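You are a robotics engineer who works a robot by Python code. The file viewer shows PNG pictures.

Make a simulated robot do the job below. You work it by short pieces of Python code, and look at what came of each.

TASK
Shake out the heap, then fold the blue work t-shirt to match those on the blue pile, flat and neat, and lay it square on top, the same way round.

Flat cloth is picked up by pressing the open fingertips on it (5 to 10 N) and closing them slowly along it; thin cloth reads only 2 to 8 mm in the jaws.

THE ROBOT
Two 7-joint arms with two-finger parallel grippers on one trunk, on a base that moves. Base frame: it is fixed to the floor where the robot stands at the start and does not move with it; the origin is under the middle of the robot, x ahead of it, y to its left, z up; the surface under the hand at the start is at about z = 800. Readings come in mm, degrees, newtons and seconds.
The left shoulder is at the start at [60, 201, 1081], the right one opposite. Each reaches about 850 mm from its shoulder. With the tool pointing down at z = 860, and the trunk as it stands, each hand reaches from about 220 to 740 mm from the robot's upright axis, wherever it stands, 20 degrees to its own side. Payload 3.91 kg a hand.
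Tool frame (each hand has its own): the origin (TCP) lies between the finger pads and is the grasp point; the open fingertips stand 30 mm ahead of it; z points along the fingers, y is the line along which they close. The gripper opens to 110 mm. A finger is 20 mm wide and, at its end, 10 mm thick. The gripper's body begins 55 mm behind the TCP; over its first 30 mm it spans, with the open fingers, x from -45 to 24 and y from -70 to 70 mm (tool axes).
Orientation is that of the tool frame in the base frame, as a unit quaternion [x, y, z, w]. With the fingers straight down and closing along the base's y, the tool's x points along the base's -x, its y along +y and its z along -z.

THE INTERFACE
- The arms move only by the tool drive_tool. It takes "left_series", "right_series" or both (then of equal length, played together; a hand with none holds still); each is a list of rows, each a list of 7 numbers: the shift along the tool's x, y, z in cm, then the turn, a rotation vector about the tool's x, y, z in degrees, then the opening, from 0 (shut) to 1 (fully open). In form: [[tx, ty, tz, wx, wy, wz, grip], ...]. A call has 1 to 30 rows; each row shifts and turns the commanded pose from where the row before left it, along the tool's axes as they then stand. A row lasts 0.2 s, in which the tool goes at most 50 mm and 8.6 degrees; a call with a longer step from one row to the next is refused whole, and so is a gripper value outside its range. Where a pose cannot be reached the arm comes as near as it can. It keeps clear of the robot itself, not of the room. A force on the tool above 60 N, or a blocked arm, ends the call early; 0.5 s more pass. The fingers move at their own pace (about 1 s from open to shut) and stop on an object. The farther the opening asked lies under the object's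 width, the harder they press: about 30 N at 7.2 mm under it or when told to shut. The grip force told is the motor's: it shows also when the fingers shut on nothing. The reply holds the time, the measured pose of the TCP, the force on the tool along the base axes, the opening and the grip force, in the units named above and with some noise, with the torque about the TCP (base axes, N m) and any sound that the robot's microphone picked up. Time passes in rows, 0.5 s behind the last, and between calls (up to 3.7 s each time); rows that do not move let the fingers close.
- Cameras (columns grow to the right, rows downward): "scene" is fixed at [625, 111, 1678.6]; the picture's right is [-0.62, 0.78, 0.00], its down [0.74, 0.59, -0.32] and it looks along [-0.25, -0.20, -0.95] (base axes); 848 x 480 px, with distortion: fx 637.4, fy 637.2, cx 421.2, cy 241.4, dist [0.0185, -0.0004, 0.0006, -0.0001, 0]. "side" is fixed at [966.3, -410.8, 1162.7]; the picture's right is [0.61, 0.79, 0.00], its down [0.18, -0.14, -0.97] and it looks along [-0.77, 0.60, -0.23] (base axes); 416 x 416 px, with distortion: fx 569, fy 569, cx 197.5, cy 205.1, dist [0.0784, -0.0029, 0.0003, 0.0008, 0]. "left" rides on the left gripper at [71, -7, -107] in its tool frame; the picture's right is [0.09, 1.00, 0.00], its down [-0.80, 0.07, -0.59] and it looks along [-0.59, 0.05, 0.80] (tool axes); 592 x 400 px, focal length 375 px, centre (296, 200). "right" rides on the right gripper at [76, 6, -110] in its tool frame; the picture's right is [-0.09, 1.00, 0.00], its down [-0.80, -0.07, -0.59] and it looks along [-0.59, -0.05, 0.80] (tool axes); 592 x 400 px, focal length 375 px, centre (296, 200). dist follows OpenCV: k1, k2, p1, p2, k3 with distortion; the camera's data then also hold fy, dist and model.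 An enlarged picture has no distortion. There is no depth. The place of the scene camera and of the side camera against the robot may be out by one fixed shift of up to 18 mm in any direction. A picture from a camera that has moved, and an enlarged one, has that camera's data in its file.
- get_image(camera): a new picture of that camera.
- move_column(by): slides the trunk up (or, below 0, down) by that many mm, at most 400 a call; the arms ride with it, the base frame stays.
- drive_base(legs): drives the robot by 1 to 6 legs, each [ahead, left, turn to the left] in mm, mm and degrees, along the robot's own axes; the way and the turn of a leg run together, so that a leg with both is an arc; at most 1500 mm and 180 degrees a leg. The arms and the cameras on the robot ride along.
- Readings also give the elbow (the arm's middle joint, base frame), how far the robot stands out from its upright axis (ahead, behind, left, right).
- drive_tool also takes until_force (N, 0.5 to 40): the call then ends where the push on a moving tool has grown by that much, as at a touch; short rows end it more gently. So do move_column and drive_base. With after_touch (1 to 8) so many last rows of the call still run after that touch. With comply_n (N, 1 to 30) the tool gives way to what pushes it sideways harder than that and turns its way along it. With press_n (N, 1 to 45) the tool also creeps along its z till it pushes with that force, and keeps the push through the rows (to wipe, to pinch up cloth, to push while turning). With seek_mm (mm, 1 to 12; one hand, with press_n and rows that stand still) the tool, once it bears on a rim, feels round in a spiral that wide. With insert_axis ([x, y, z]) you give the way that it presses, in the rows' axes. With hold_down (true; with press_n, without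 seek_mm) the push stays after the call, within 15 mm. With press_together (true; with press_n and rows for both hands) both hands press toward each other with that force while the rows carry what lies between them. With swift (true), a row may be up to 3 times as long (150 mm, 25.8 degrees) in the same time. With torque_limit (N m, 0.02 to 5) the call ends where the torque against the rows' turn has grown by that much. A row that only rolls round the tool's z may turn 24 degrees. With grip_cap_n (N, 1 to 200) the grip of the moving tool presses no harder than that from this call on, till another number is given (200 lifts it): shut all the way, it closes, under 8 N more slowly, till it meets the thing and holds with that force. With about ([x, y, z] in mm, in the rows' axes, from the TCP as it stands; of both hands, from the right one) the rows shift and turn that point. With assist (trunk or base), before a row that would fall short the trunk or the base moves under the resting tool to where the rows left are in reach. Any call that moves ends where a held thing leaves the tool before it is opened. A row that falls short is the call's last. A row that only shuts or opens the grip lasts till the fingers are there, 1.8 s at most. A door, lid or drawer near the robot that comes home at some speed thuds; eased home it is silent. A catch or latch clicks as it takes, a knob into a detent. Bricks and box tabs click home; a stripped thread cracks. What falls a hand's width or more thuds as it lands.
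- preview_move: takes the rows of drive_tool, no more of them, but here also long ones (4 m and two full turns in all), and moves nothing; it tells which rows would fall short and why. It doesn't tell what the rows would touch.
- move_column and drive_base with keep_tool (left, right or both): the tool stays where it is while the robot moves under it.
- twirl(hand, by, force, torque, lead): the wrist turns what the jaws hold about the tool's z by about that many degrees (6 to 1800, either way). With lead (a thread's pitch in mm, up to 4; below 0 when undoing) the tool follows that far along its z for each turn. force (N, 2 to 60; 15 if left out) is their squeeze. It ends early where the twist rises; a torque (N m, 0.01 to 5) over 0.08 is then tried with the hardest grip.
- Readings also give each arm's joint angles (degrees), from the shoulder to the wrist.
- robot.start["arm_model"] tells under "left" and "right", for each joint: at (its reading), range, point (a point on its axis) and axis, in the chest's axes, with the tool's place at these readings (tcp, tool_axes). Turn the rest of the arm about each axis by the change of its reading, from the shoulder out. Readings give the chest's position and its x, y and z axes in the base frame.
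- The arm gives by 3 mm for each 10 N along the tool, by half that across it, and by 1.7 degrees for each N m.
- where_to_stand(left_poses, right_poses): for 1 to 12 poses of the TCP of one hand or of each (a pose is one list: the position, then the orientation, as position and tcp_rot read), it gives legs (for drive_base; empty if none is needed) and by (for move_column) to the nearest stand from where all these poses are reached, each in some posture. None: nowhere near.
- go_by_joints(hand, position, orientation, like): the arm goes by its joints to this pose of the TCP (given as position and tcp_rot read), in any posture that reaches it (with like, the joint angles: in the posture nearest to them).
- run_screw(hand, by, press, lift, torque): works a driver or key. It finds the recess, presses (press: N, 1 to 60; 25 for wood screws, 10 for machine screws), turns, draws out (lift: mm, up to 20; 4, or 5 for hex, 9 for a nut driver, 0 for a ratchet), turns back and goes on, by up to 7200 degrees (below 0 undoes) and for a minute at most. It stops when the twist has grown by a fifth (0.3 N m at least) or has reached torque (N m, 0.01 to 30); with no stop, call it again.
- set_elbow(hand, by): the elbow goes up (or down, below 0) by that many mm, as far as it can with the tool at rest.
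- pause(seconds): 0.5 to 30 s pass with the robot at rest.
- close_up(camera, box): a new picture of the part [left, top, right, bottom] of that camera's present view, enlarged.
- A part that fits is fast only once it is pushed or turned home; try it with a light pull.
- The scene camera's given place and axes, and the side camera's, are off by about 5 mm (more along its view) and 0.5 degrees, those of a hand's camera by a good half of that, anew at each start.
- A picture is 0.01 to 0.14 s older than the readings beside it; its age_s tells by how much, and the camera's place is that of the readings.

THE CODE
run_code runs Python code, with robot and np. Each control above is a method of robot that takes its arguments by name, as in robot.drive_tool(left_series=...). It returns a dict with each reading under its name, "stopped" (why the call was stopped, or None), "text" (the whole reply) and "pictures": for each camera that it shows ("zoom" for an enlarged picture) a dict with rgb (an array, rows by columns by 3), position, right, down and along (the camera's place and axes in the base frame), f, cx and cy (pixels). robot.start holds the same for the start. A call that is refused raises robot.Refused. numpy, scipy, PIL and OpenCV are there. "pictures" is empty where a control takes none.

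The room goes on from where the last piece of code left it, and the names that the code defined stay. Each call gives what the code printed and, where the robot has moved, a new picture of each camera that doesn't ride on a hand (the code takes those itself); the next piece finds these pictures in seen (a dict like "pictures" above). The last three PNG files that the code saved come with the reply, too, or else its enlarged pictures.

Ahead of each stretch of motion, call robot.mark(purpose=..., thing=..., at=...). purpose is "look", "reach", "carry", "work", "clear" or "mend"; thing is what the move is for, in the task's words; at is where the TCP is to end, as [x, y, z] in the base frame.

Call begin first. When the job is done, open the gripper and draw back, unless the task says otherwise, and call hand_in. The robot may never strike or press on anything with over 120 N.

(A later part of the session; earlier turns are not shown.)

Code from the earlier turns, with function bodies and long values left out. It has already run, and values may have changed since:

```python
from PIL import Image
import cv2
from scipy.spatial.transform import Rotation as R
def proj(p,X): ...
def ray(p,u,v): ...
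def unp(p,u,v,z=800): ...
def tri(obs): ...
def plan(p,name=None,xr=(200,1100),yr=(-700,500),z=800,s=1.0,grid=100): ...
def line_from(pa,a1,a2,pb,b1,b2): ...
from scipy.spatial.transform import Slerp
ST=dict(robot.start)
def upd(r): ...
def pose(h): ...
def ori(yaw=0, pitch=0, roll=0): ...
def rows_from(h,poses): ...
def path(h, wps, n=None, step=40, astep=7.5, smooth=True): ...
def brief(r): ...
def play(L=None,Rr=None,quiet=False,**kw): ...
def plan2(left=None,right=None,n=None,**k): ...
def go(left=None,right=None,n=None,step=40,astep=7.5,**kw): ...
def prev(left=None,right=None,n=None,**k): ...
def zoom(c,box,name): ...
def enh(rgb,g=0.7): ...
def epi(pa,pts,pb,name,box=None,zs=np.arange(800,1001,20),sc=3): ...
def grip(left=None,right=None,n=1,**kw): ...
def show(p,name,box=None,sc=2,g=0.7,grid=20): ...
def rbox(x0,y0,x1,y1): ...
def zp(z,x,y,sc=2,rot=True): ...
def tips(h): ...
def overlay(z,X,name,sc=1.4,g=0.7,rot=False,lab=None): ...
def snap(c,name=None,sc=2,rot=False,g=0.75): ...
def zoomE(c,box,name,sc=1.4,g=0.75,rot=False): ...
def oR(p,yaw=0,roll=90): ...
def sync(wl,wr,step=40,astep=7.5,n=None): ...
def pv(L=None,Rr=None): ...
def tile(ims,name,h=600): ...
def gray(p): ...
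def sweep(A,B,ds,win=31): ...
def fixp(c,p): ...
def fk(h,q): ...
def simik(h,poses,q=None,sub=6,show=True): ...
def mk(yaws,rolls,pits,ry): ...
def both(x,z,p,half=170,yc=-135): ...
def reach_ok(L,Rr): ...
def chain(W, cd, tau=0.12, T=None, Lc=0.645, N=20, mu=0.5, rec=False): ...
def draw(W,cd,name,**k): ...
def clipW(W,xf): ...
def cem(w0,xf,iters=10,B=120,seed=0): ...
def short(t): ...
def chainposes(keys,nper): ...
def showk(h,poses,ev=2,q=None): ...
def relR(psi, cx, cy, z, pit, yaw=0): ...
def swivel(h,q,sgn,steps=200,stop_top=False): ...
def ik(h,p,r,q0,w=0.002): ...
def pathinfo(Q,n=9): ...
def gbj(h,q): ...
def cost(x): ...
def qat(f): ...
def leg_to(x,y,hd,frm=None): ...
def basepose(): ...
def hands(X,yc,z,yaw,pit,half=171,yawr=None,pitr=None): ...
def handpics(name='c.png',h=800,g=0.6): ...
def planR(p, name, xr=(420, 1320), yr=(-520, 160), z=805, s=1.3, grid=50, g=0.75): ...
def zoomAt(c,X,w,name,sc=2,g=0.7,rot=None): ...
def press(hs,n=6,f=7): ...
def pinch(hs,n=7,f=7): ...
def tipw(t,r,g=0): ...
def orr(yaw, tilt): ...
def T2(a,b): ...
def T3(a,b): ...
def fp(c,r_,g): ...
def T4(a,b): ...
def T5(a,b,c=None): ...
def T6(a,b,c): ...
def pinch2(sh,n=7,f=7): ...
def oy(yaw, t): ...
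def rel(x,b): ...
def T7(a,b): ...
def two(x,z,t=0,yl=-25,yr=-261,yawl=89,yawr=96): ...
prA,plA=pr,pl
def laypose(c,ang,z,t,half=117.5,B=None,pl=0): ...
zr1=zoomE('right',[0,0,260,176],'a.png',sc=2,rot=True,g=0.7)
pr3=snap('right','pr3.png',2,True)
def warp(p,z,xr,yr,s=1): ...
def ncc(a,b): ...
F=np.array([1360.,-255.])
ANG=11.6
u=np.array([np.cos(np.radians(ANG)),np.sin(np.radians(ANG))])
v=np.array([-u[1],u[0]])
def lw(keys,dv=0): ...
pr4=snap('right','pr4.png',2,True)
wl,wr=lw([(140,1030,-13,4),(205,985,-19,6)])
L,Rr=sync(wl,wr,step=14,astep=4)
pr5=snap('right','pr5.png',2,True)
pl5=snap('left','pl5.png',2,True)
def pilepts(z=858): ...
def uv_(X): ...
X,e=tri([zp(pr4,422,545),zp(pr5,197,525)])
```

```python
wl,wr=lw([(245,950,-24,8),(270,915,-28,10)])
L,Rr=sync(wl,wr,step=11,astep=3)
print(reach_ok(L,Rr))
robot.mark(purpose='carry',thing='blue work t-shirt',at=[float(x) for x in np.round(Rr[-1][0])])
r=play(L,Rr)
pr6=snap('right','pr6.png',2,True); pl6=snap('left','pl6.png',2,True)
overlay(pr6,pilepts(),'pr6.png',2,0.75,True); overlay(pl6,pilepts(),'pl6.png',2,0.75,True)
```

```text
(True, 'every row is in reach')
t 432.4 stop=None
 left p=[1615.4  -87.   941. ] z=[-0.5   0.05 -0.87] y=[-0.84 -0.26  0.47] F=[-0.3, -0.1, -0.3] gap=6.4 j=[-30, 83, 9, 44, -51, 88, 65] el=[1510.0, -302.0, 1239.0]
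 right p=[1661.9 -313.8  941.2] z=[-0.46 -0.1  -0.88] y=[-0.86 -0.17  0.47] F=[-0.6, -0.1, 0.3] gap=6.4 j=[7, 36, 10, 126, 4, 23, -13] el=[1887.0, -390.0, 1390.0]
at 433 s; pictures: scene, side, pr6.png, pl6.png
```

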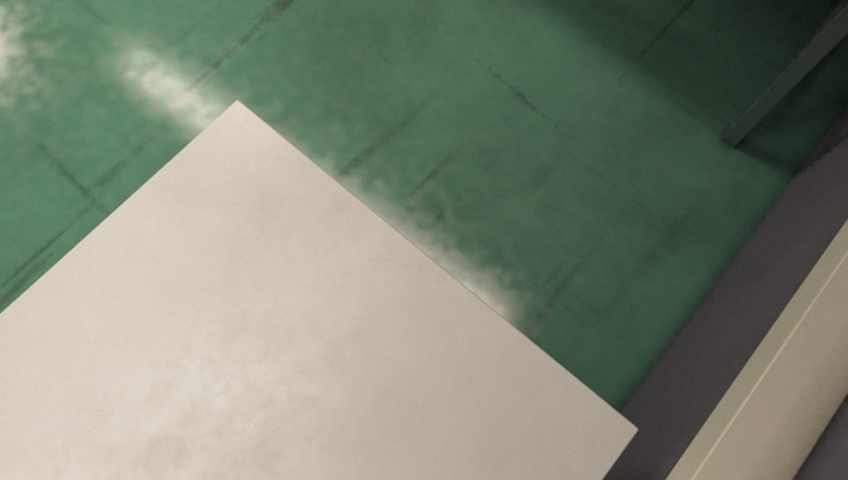

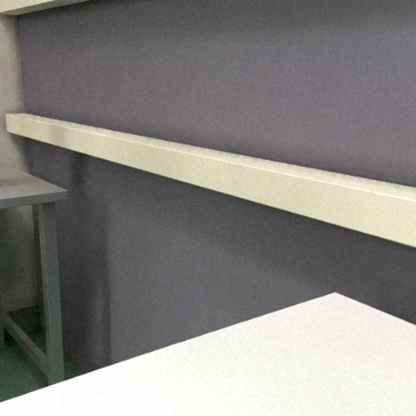

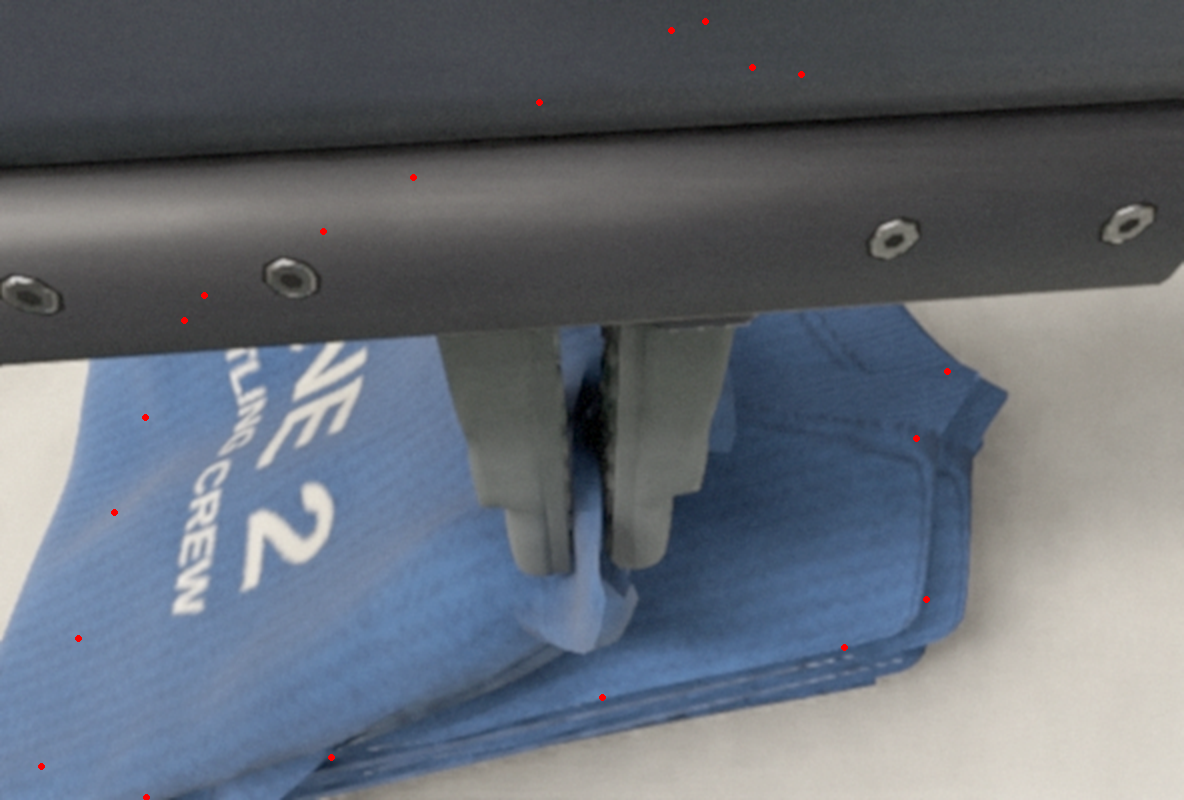

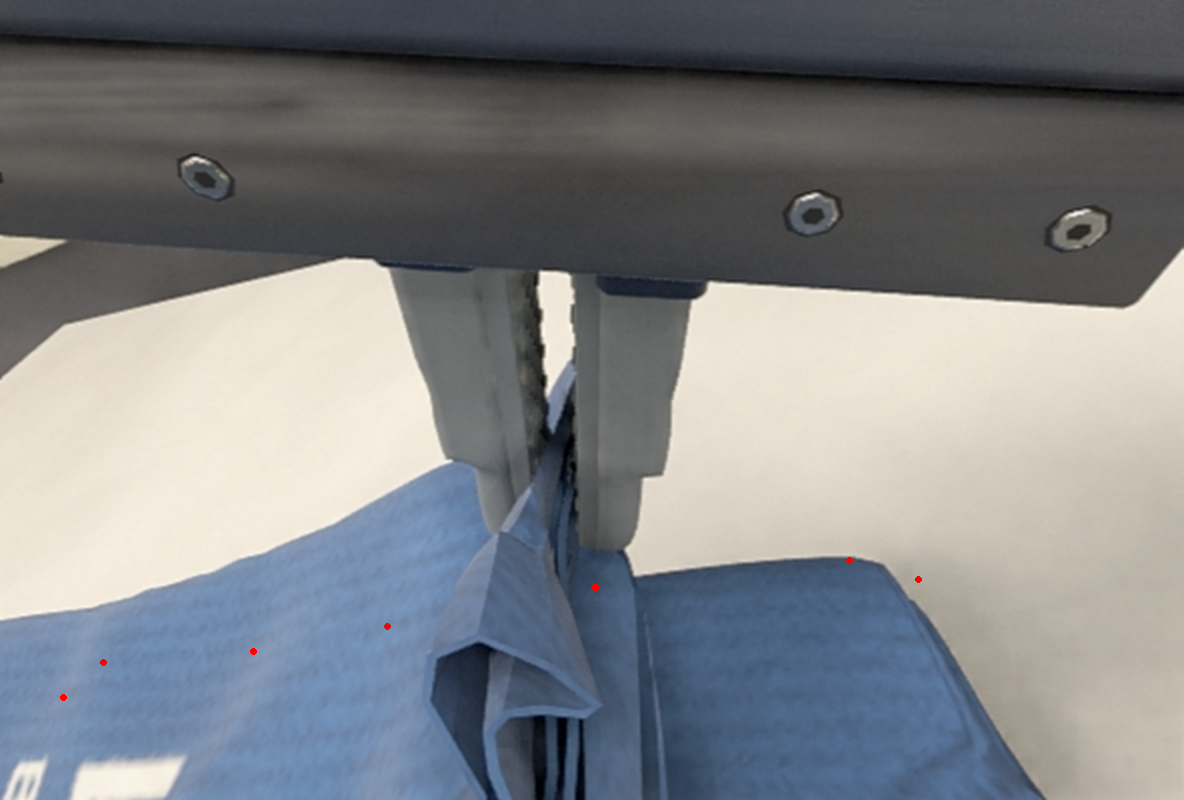

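```python
for z in (860,870,880,890):
    print(z,'R6 fold',[uv_(unp(*zp(pr6,x,y),z=z))[:2].tolist() for x,y in[(89,362),(80,440),(68,485),(35,562),(0,640)]],' 2foot',uv_(unp(*zp(pr6,243,590),z=z))[:2],'W',uv_(unp(*zp(pr6,173,612),z=z))[:2])
    print(z,'L6 far',[uv_(unp(*zp(pl6,x,y),z=z))[:2].tolist() for x,y in[(0,620),(95,607),(200,575),(330,525)]],' Lfoot',uv_(unp(*zp(pl6,78,763),z=z))[:2],'Ltop',uv_(unp(*zp(pl6,185,757),z=z))[:2])
    print(z,'R6 near',[uv_(unp(*zp(pr6,x,y),z=z))[:2].tolist() for x,y in[(180,798),(330,748),(280,798),(450,695)]])
print('pile print', uv_([1490.3,-145.1]),uv_([1521.2,-308.8]))
print('2-height R6',[np.round(np.linalg.norm(unp(*zp(pr6,243,590),z=z)-unp(*zp(pr6,256,510),z=z)),1) for z in(870,880,890,900)], 'pile',np.linalg.norm(unp(*zp(pr3,771,683),z=858)-unp(*zp(pr3,762,637),z=858)))
print(uv_(tri([zp(pr5,338,612),zp(pr6,243,590)])[0]), tri([zp(pr5,338,612),zp(pr6,243,590)])[1])
print(uv_(tri([zp(pr5,287,637),zp(pr6,173,612)])[0]), tri([zp(pr5,287,637),zp(pr6,173,612)])[1])
print(uv_(tri([zp(pr5,197,525),zp(pr6,68,485)])[0]), tri([zp(pr5,197,525),zp(pr6,68,485)])[1])
print('pile collar tip',uv_(tri([zp(pr3,1101,646),zp(pr6,976,373)])[0]),tri([zp(pr3,1101,646),zp(pr6,976,373)])[1], 'corner',uv_(tri([zp(pr5,1105,672),zp(pr6,912,622)])[0]))
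for h in('left','right'):
    p,r_=pose(h); print(h,uv_(p+r_.apply([0,0,30])))
```

```text
860 R6 fold [[-77.0, 124.0], [-54.0, 59.0], [-49.0, 29.0], [-54.0, -12.0], [-59.0, -49.0]]  2foot [100. -69.] W [ 62. -67.]
860 L6 far [[-95.0, 160.0], [-15.0, 159.0], [50.0, 167.0], [116.0, 180.0]]  Lfoot [47. 91.] Ltop [103.  93.]
860 R6 near [[89.0, -137.0], [152.0, -133.0], [134.0, -144.0], [196.0, -127.0]]
870 R6 fold [[-54.0, 107.0], [-33.0, 45.0], [-28.0, 17.0], [-32.0, -22.0], [-37.0, -57.0]]  2foot [113. -75.] W [ 76. -74.]
870 L6 far [[-67.0, 151.0], [8.0, 150.0], [69.0, 158.0], [131.0, 171.0]]  Lfoot [66. 87.] Ltop [119.  88.]
870 R6 near [[102.0, -140.0], [162.0, -136.0], [145.0, -146.0], [204.0, -130.0]]
880 R6 fold [[-32.0, 90.0], [-11.0, 32.0], [-7.0, 5.0], [-11.0, -32.0], [-16.0, -65.0]]  2foot [125. -82.] W [ 91. -81.]
880 L6 far [[-39.0, 143.0], [31.0, 142.0], [87.0, 149.0], [145.0, 161.0]]  Lfoot [85. 83.] Ltop [134.  84.]
880 R6 near [[115.0, -143.0], [172.0, -139.0], [156.0, -149.0], [211.0, -134.0]]
890 R6 fold [[-9.0, 72.0], [10.0, 18.0], [14.0, -7.0], [10.0, -42.0], [6.0, -73.0]]  2foot [138. -89.] W [106. -88.]
890 L6 far [[-11.0, 134.0], [54.0, 133.0], [106.0, 140.0], [159.0, 151.0]]  Lfoot [104.  79.] Ltop [149.  80.]
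890 R6 near [[129.0, -146.0], [182.0, -142.0], [167.0, -151.0], [219.0, -137.0]]
pile print [150.  81.] [147. -85.]
2-height R6 [np.float64(32.3), np.float64(30.4), np.float64(28.6), np.float64(26.7)] pile 27.064253726802278
[ -2. -21. 780.] [array([-1.2,  4.7]), array([ 1.1, -4.8])]
[ -4. -44. 816.] [array([-1.8,  6.3]), array([ 1.8, -6.4])]
[-11.  -4. 878.] [array([-4.6, 10.7]), array([  4.3, -11. ])]
pile collar tip [358. -75. 848.] [array([-0.2,  0.8]), array([ 0.2, -1.8])] corner [ 322. -135.  852.]
left [270. 118. 915.]
right [ 270. -118.  915.]
at 433 s; pictures: none, as the robot has not moved
```

```python
zr6=zoomE('right',[380,60,592,240],'zr6.png',2,0.75,True)
zl6=zoomE('left',[420,0,592,116],'zl6.png',2,0.75,True)
def planUV(p,z,ur,vr,s=3):
    us=np.arange(ur[0],ur[1],1/s); vs=np.arange(vr[1],vr[0],-1/s); U,V=np.meshgrid(us,vs)
    X=F[0]+U*u[0]+V*v[0]; Y=F[1]+U*u[1]+V*v[1]; Z=z(U,V) if callable(z) else np.full_like(X,z)
    uv=proj(p,np.stack([X,Y,Z],-1)).astype(np.float32)
    return cv2.remap(np.ascontiguousarray(p['rgb']),uv[...,0],uv[...,1],cv2.INTER_CUBIC)
T=planUV(zr1,858,(100,210),(-110,110),3)
Image.fromarray(enh(T,0.75)).save('T.png')
```

```text
at 433 s; pictures: zr6.png, zl6.png, T.png
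```

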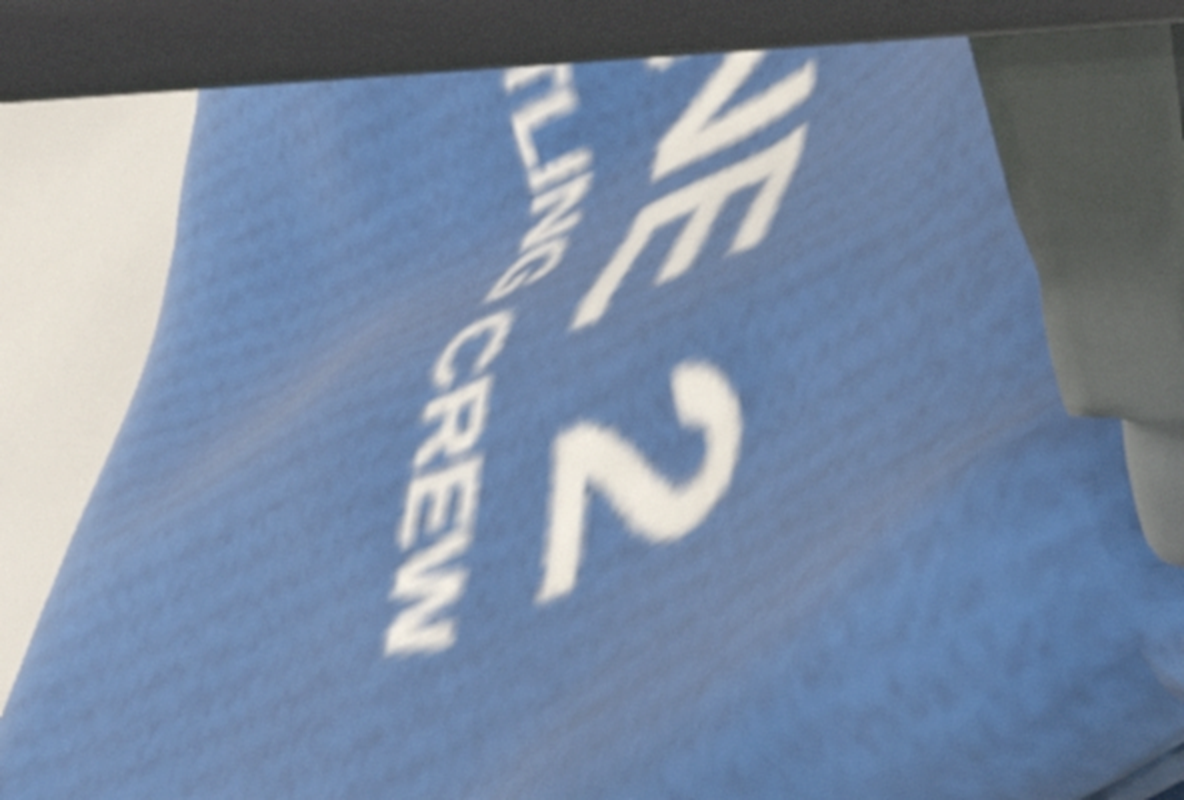

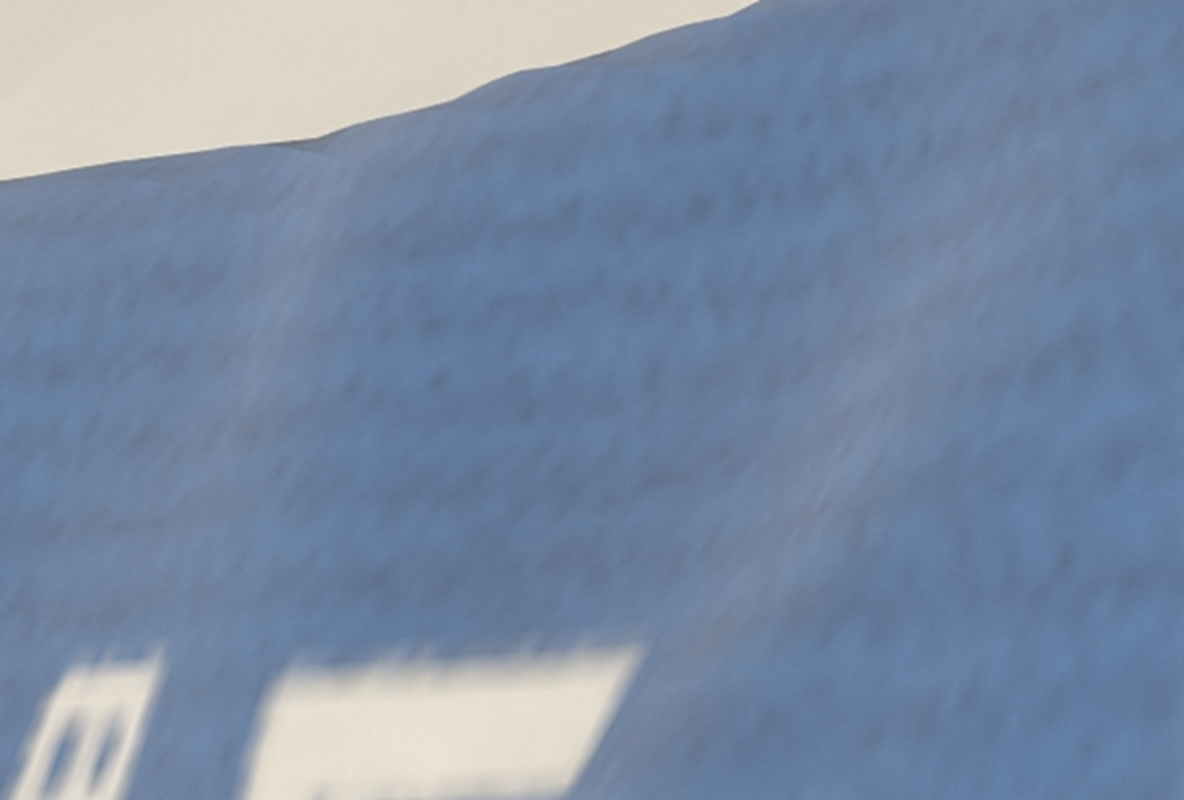

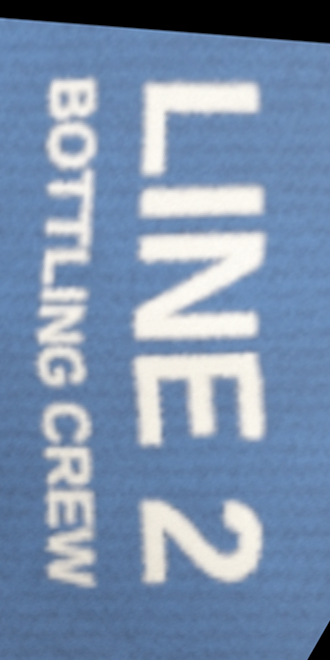

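```python
from scipy.optimize import least_squares
def fitp(pic,T,px,z0):
    T=np.array(T,float); c=T.mean(0); o=np.array([zp(pic,*q)[1:] for q in px])
    def pts(x):
        Q=R.from_euler('zyx',x[3:6],degrees=True).apply(np.c_[T-c,np.zeros(len(T))])+[c[0]+x[0],c[1]+x[1],x[2]]
        return np.c_[F[0]+Q[:,0]*u[0]+Q[:,1]*v[0],F[1]+Q[:,0]*u[1]+Q[:,1]*v[1],Q[:,2]]
    s=least_squares(lambda x:np.r_[(proj(pic,pts(x))-o).ravel(),x[3:6]*0.05],[0,0,z0,0,-8,0]); print(np.round(s.x,1),np.round(np.abs(s.fun).max(),1))
fitp(zr6,[(148,-84.3),(147.7,-56.7),(187.7,-70),(131.7,-85.7),(116,-81),(146.7,-38.7),(187.3,-36.7)],[(536,603),(556,440),(742,425),(452,648),(385,652),(570,330),(757,247)],890)
fitp(zl6,[(147.7,82),(186.7,82),(186.7,72.7),(116.7,83.3),(131.7,83.3)],[(280,668),(645,648),(570,795),(65,670),(163,657)],895)
# size check of the shirt's print while it lay flat on the table
for z in (812,818,824): print(z,np.round(np.linalg.norm(unp(*zp(prA,83,642),z=z)-unp(*zp(prA,131,537),z=z)),1),'pile 45.6')
```

```text
[-1.910e+01 -8.000e-01  8.853e+02  2.000e+00 -1.100e+00  1.000e+00] 5.6
[-1.670e+01 -7.900e+00  9.037e+02  1.700e+00 -2.000e-01  2.200e+00] 4.3
812 42.7 pile 45.6
818 41.7 pile 45.6
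824 40.7 pile 45.6
at 433 s; pictures: none, as the robot has not moved
```

```python
def lw2(keys):
    wl=[];wr=[]
    for sl,sr,z,t,pl in keys:
        wl.append(laypose(F+sl*u+2*v,ANG,z,t,pl=pl)[0]); wr.append(laypose(F+sr*u+1*v,ANG,z,t,pl=pl)[1])
    return wl,wr
wl,wr=lw2([(288,285,900,-31,12),(296,292,880,-34,14)])
L,Rr=sync(wl,wr,step=7,astep=2)
print(len(L),reach_ok(L,Rr)); showk('left',L,2); showk('right',Rr,2)
def outw(w):
    p,r_,g=w
    return [(p+r_.apply([0,7,0]),r_,0.19),(p+r_.apply([0,7,-45])+np.r_[u*12,-6],r_,0.19),(p+r_.apply([0,7,-45])+np.r_[u*25,70],r_,0.3)]
L2,R2=sync(wl+outw(wl[-1]),wr+outw(wr[-1]),step=14,astep=4)
print(reach_ok(L2,R2)); showk('left',L2,2); showk('right',R2,2)
print(ST['trunk travel left (down, up)'])
```

```text
7 (True, 'every row is in reach')
[-32  87   8  38 -51  90  64] el [ -44  347 1220] tcp [ 55 565 932]
[-33  91   8  32 -52  92  64] el [ -30  343 1199] tcp [ 64 568 923]
[-34  95   7  27 -53  93  63] el [ -17  339 1178] tcp [ 70 568 910]
[ 12  38  11 125   5  23 -17] el [ 332  268 1378] tcp [ 99 339 933]
[ 16  40  13 124   5  23 -20] el [ 345  272 1366] tcp [107 341 924]
[ 20  42  14 123   5  23 -23] el [ 359  279 1350] tcp [112 342 911]
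(False, 'left hand would fall short: row 9, 12 (row 9: joint 4 at its end (1 is at the shoulder); short by 14.0 mm and 0.0 degrees; no clear posture reaches the last pose from here; it does with the base 0.0 mm ahead and -100.0 to the left; it does with the tool turned by [6.0, -29.0, -7.0] degrees about the base axes; with assist the robot looks for a place from which the rows are in reach)')
[-33  91   8  32 -52  92  64] el [ -29  343 1199] tcp [ 64 568 923]
[-34  95   6  28 -53  93  64] el [ -17  339 1178] tcp [ 67 567 908]
[-37  99   7  17 -53  99  60] el [   1  328 1161] tcp [ 89 566 926]
[-39 104   6   3 -53 105  54] el [  19  314 1134] tcp [106 566 946]
[-41 110   6 -14 -54 113  46] el [  32  299 1103] tcp [111 567 973]
[-41  96   8  10 -53 108  56] el [  15  315 1181] tcp [ 116  568 1000]
[ 16  40  13 124   5  23 -20] el [ 346  272 1365] tcp [108 341 923]
[ 21  43  15 123   5  23 -24] el [ 362  281 1345] tcp [110 342 909]
[ 23  39  15 123   5  28 -25] el [ 370  260 1360] tcp [130 346 927]
[ 25  35  16 122   5  33 -26] el [ 372  239 1375] tcp [147 349 947]
[ 25  30  17 122   6  38 -25] el [ 368  216 1394] tcp [151 350 975]
[ 25  25  18 121   7  43 -24] el [ 363  194 1409] tcp [ 156  351 1002]
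[-587.0, 3.0]
at 433 s; pictures: scene, side
```

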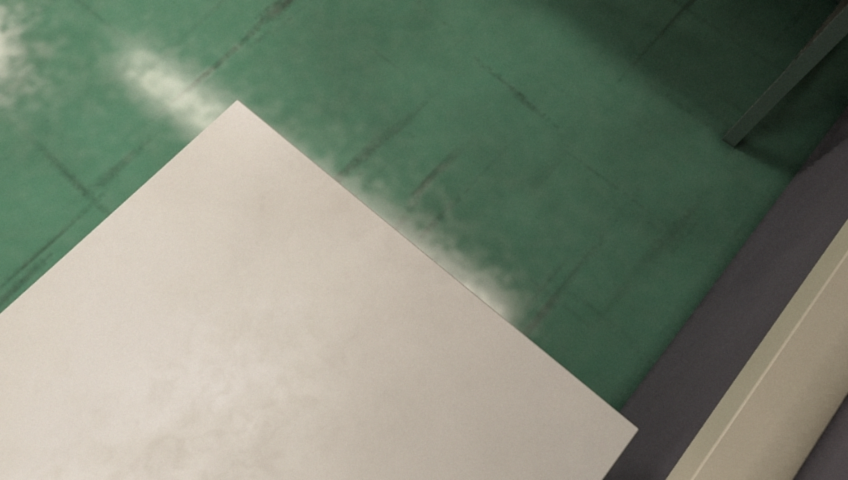

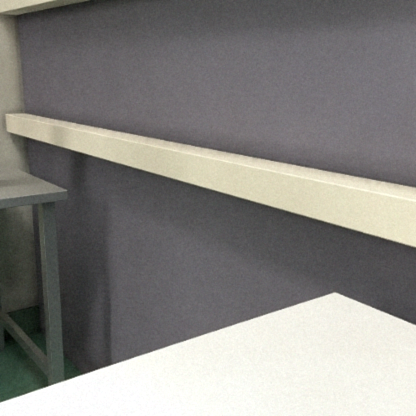

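```python
wl,wr=lw2([(296,292,879,-34,15)])
robot.mark(purpose='carry',thing='blue work t-shirt',at=[float(x) for x in np.round(wr[-1][0])])
r=upd(robot.move_column(by=-32)); brief(r)
L,Rr=sync(wl,wr,step=4,astep=1.2)
ok=reach_ok(L,Rr); print(len(L),ok)
if ok[0] and not r['stopped']:
    r=play(L,Rr)
    pr7=snap('right','pr7.png',2,True); pl7=snap('left','pl7.png',2,True)
    overlay(pr7,pilepts(),'pr7.png',2,0.75,True); overlay(pl7,pilepts(),'pl7.png',2,0.75,True)
    zr7=zoomE('right',[380,60,592,240],'zr7.png',2,0.75,True)
```

```text
t 434.0 stop=None
 left p=[1616.   -86.6  909.3] z=[-0.49  0.05 -0.87] y=[-0.84 -0.26  0.47] F=[0.1, 0.2, -0.3] gap=6.4 j=[-30, 83, 11, 43, -52, 88, 65] el=[1508.0, -300.0, 1205.0]
 right p=[1662.3 -313.9  909.5] z=[-0.46 -0.1  -0.88] y=[-0.87 -0.17  0.47] F=[0.0, 0.0, 0.5] gap=6.4 j=[7, 36, 10, 126, 4, 23, -13] el=[1888.0, -390.0, 1359.0]
8 (True, 'every row is in reach')
t 436.9 stop=None
 left p=[1642.3  -81.   902.6] z=[-0.6  0.1 -0.8] y=[-0.78 -0.31  0.55] F=[-0.4, -0.2, -0.3] gap=6.4 j=[-35, 93, 8, 28, -55, 96, 64] el=[1553.0, -315.0, 1160.0]
 right p=[1685.7 -307.1  904.5] z=[-0.55 -0.11 -0.83] y=[-0.81 -0.17  0.56] F=[-0.4, -0.1, 0.4] gap=6.4 j=[20, 38, 16, 124, 6, 27, -23] el=[1929.0, -393.0, 1338.0]
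at 437 s; pictures: scene, side, pr7.png, pl7.png, zr7.png
```

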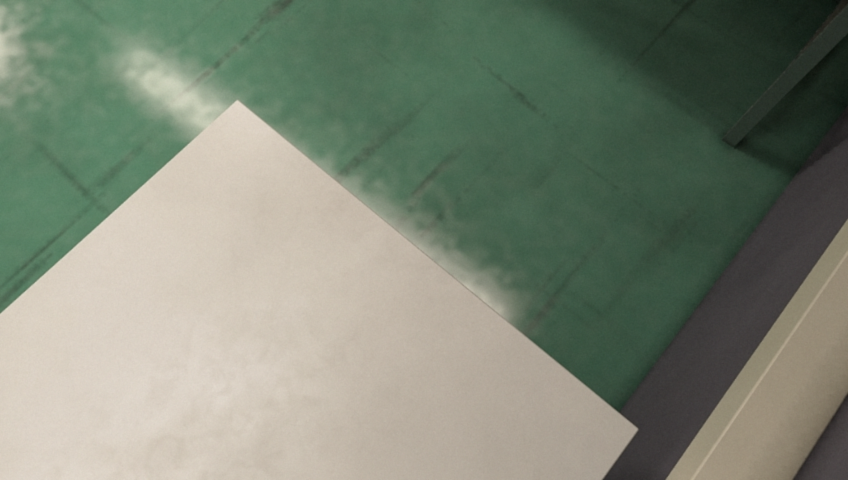

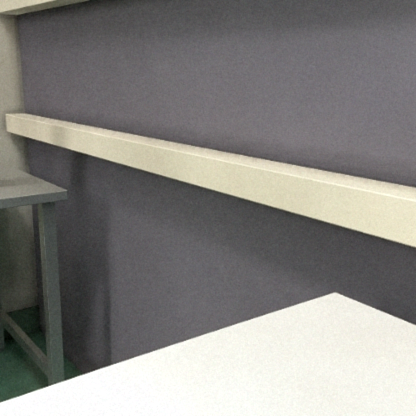

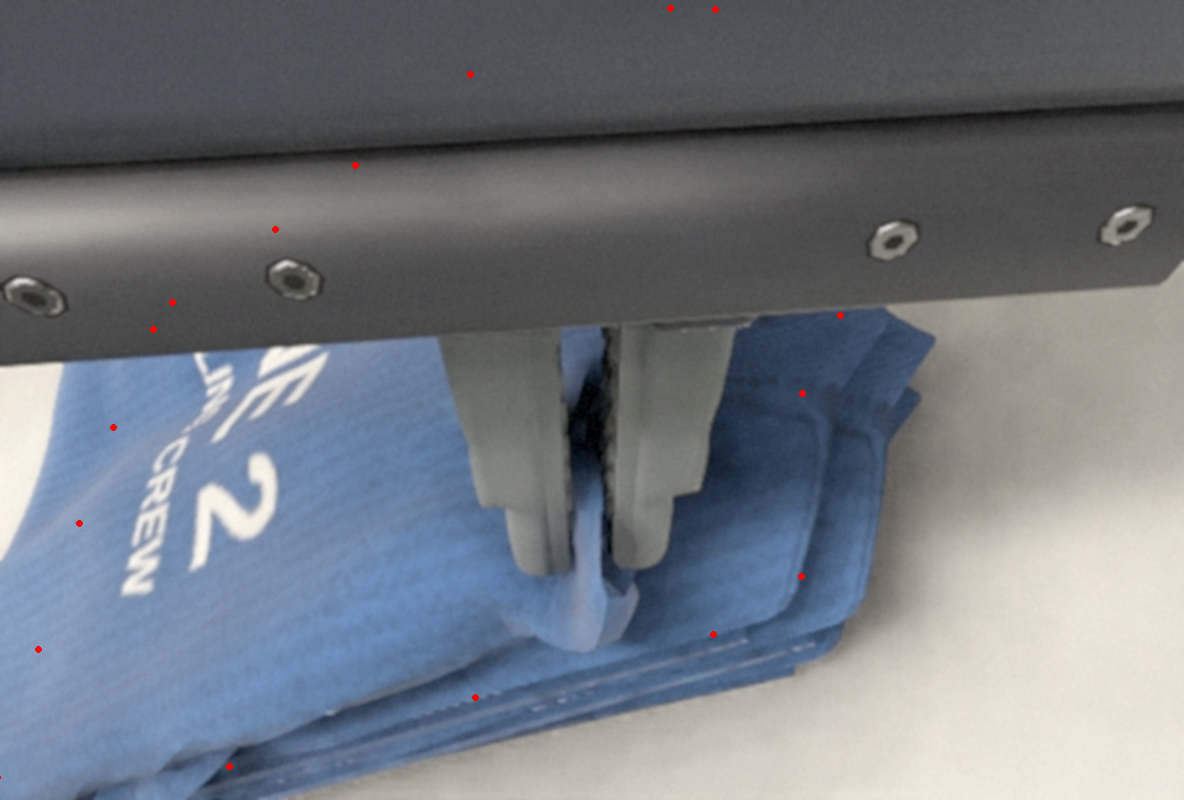

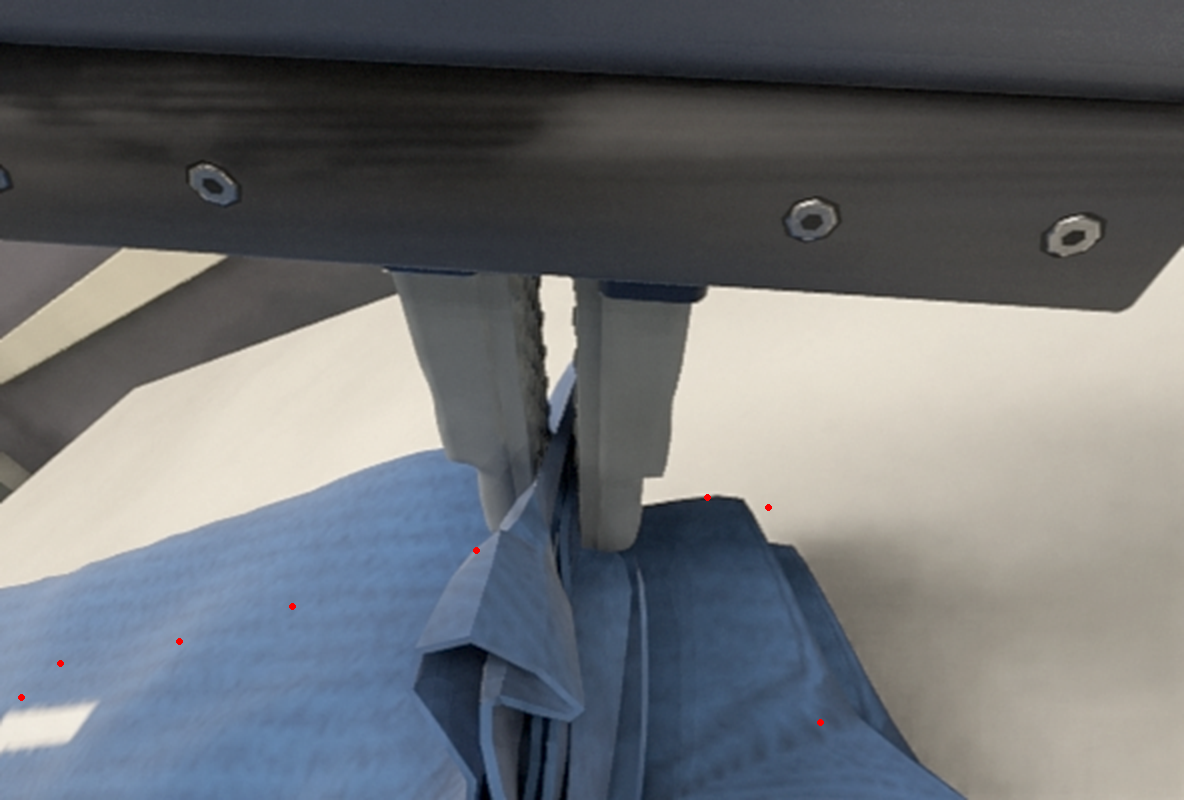

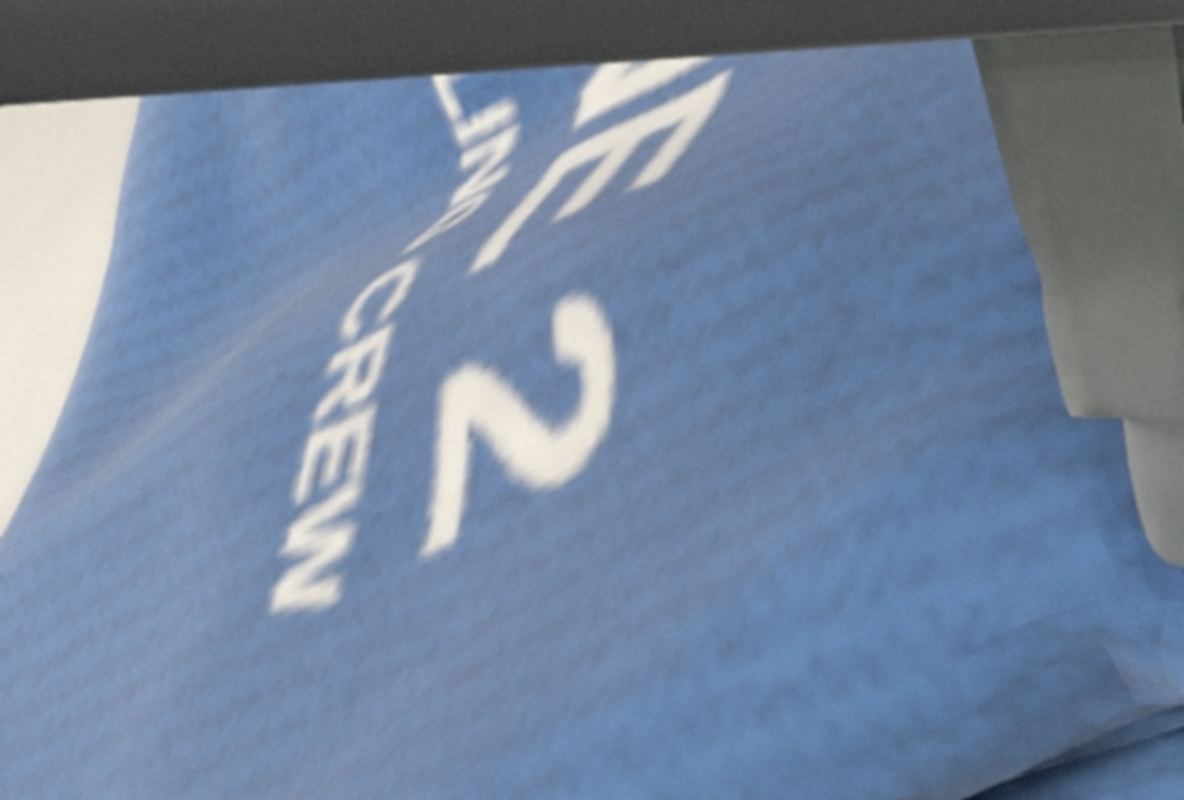

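```python
np.set_printoptions(suppress=True)
fitp(zr7,[(148,-84.3),(147.7,-56.7),(187.7,-70),(131.7,-85.7),(116,-81),(146.7,-38.7),(187.3,-36.7)],[(419,556),(441,380),(614,365),(338,603),(270,612),(468,273),(655,183)],880)
for z in (870,880,890):
    print(z,'R7 fold',[uv_(unp(*zp(pr7,x,y),z=z))[:2].tolist() for x,y in[(63,365),(53,430),(35,495),(0,563)]],'2 foot',uv_(unp(*zp(zr7,419,556),z=z))[:2])
    print(z,'L7 far',[uv_(unp(*zp(pl7,x,y),z=z))[:2].tolist() for x,y in[(0,588),(100,565),(280,503),(440,450)]],'Ltop',uv_(unp(*zp(pl7,98,702),z=z))[:2],uv_(unp(*zp(pl7,72,738),z=z))[:2])
    print(z,'R7 near',[uv_(unp(*zp(pr7,x,y),z=z))[:2].tolist() for x,y in[(90,792),(190,748),(330,712),(500,648),(195,792),(580,652)]])
print('pile corner R',uv_(tri([zp(pr6,912,622),zp(pr7,783,605)])[0]),'L',uv_(tri([zp(pl6,882,563),zp(pl7,742,499)])[0]))
for h in('left','right'):
    p,r_=pose(h); print(h,uv_(p+r_.apply([0,0,30])), 'lowest',min(t[2] for t in tips(h)))
print(ST['trunk travel left (down, up)'])
```

```text
[  0.4   2.3 884.1   0.9   2.1   1. ] 5.7
870 R7 fold [[-70.0, 124.0], [-45.0, 65.0], [-34.0, 21.0], [-44.0, -12.0]] 2 foot [125. -70.]
870 L7 far [[-114.0, 185.0], [9.0, 174.0], [139.0, 174.0], [220.0, 173.0]] Ltop [113.  99.] [114.  88.]
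870 R7 near [[100.0, -135.0], [149.0, -131.0], [207.0, -134.0], [261.0, -132.0], [156.0, -144.0], [282.0, -138.0]]
880 R7 fold [[-36.0, 100.0], [-13.0, 46.0], [-3.0, 5.0], [-12.0, -26.0]] 2 foot [144. -79.]
880 L7 far [[-62.0, 168.0], [48.0, 158.0], [164.0, 158.0], [236.0, 157.0]] Ltop [141.  91.] [141.  81.]
880 R7 near [[121.0, -139.0], [166.0, -136.0], [219.0, -138.0], [269.0, -136.0], [172.0, -147.0], [288.0, -142.0]]
890 R7 fold [[-3.0, 76.0], [19.0, 26.0], [28.0, -11.0], [20.0, -40.0]] 2 foot [162. -88.]
890 L7 far [[-10.0, 150.0], [87.0, 142.0], [189.0, 142.0], [253.0, 141.0]] Ltop [169.  83.] [169.  74.]
890 R7 near [[141.0, -143.0], [182.0, -140.0], [231.0, -142.0], [277.0, -141.0], [188.0, -150.0], [295.0, -146.0]]
pile corner R [ 322. -137.  859.] L [317. 138. 855.]
left [295. 120. 879.] lowest 868.8998083806212
right [ 292. -117.  880.] lowest 872.2283359232349
[-555.0, 35.0]
at 437 s; pictures: none, as the robot has not moved
```

```python
Rz=R.from_euler('z',ANG,degrees=True)
def outp(h,t1,pl1,t2,pl2):
    p,r_=pose(h); tip=p+r_.apply([0,0,30])
    a=tip+r_.apply([0,7,0]); b=a+r_.apply([0,0,-24])+np.r_[u*4,-2]; c=a+r_.apply([0,0,-46])+np.r_[u*12,-6]
    rr=lambda t,pl: Rz*R.from_euler('x',pl,degrees=True)*oy(90,t)
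    r1=rr(t1,pl1); r0=Slerp([0,1],R.concatenate([r_,r1]))(0.4)
    return [tipw(a,r_,0.19),tipw(b,r0,0.19),tipw(c,r1,0.19),tipw(c+np.r_[u*6,55],rr(t2,pl2),0.3)]
for t1,pl1,t2,pl2 in [(-34,15,-22,15),(-30,19,-18,18)]:
    L2,R2=sync(outp('left',t1,pl1,t2,pl2),outp('right',-34,0,-22,0),step=10,astep=4)
    print(len(L2),reach_ok(L2,R2)); showk('left',L2,2)
```

```text
12 (True, 'every row is in reach')
[-35  92   8  28 -54  97  64] el [ -16  335 1166] tcp [ 75 566 915]
[-37  94   8  22 -54 100  61] el [  -4  328 1157] tcp [ 89 565 927]
[-39  99   8  10 -54 105  57] el [  13  318 1133] tcp [105 565 938]
[-38  91   9  23 -53  99  61] el [  -6  325 1179] tcp [105 564 957]
[-37  85  11  31 -52  95  63] el [ -22  327 1210] tcp [105 564 976]
[-37  80  12  36 -51  92  64] el [ -38  327 1235] tcp [105 564 995]
12 (True, 'every row is in reach')
[-35  91   8  31 -55  95  65] el [ -19  335 1174] tcp [ 74 565 915]
[-37  90   8  31 -54  95  66] el [ -14  330 1180] tcp [ 88 564 927]
[-38  89   8  31 -54  94  68] el [  -9  325 1188] tcp [103 562 938]
[-37  84  10  37 -54  90  69] el [ -25  326 1216] tcp [104 562 957]
[-36  79  11  42 -53  87  69] el [ -40  326 1239] tcp [104 562 976]
[-36  75  13  46 -52  85  69] el [ -56  324 1259] tcp [104 562 995]
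at 437 s; pictures: scene, side
```

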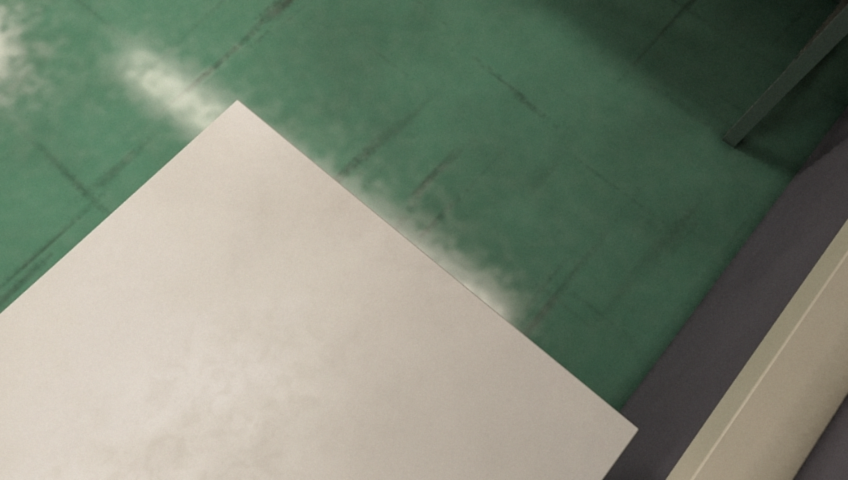

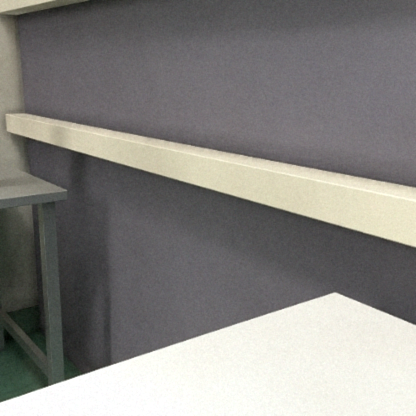

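```python
OL=outp('left',-30,19,-18,18); OR=outp('right',-34,0,-22,0)
robot.mark(purpose='clear',thing='blue work t-shirt',at=[float(x) for x in np.round(OR[2][0])])
L,Rr=sync(OL[:1],OR[:1],n=3)
L=[(p,q,g) for (p,q,_),g in zip(L,(0.11,0.15,0.19))]; Rr=[(p,q,g) for (p,q,_),g in zip(Rr,(0.11,0.15,0.19))]
r=play(L,Rr)
if min(ST['left_finger_gap'],ST['right_finger_gap'])>15:
    L,Rr=sync(OL[1:3],OR[1:3],step=8,astep=3); r=play(L,Rr)
pr8=snap('right','pr8.png',2,True); pl8=snap('left','pl8.png',2,True)
```

```text
t 437.9 stop=None
 left p=[1636.6  -83.4  906. ] z=[-0.59  0.1  -0.8 ] y=[-0.78 -0.31  0.54] F=[-0.1, 0.6, -0.3] gap=21.3 j=[-34, 91, 8, 32, -54, 94, 66] el=[1546.0, -313.0, 1173.0]
 right p=[1680.4 -307.8  907.7] z=[-0.55 -0.11 -0.83] y=[-0.81 -0.17  0.56] F=[0.3, -0.4, 0.5] gap=20.4 j=[19, 38, 16, 124, 7, 27, -22] el=[1926.0, -393.0, 1340.0]
t 440.8 stop=None
 left p=[1674.9  -87.4  937.7] z=[-0.55  0.17 -0.82] y=[-0.81 -0.33  0.47] F=[-0.2, 0.6, -0.3] gap=21.3 j=[-38, 89, 8, 30, -54, 94, 68] el=[1562.0, -327.0, 1187.0]
 right p=[1716.4 -301.3  940.6] z=[-0.55 -0.11 -0.83] y=[-0.81 -0.17  0.56] F=[0.0, -0.4, 0.5] gap=20.4 j=[24, 30, 16, 122, 7, 37, -25] el=[1935.0, -432.0, 1363.0]
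at 441 s; pictures: scene, side, pr8.png, pl8.png
```

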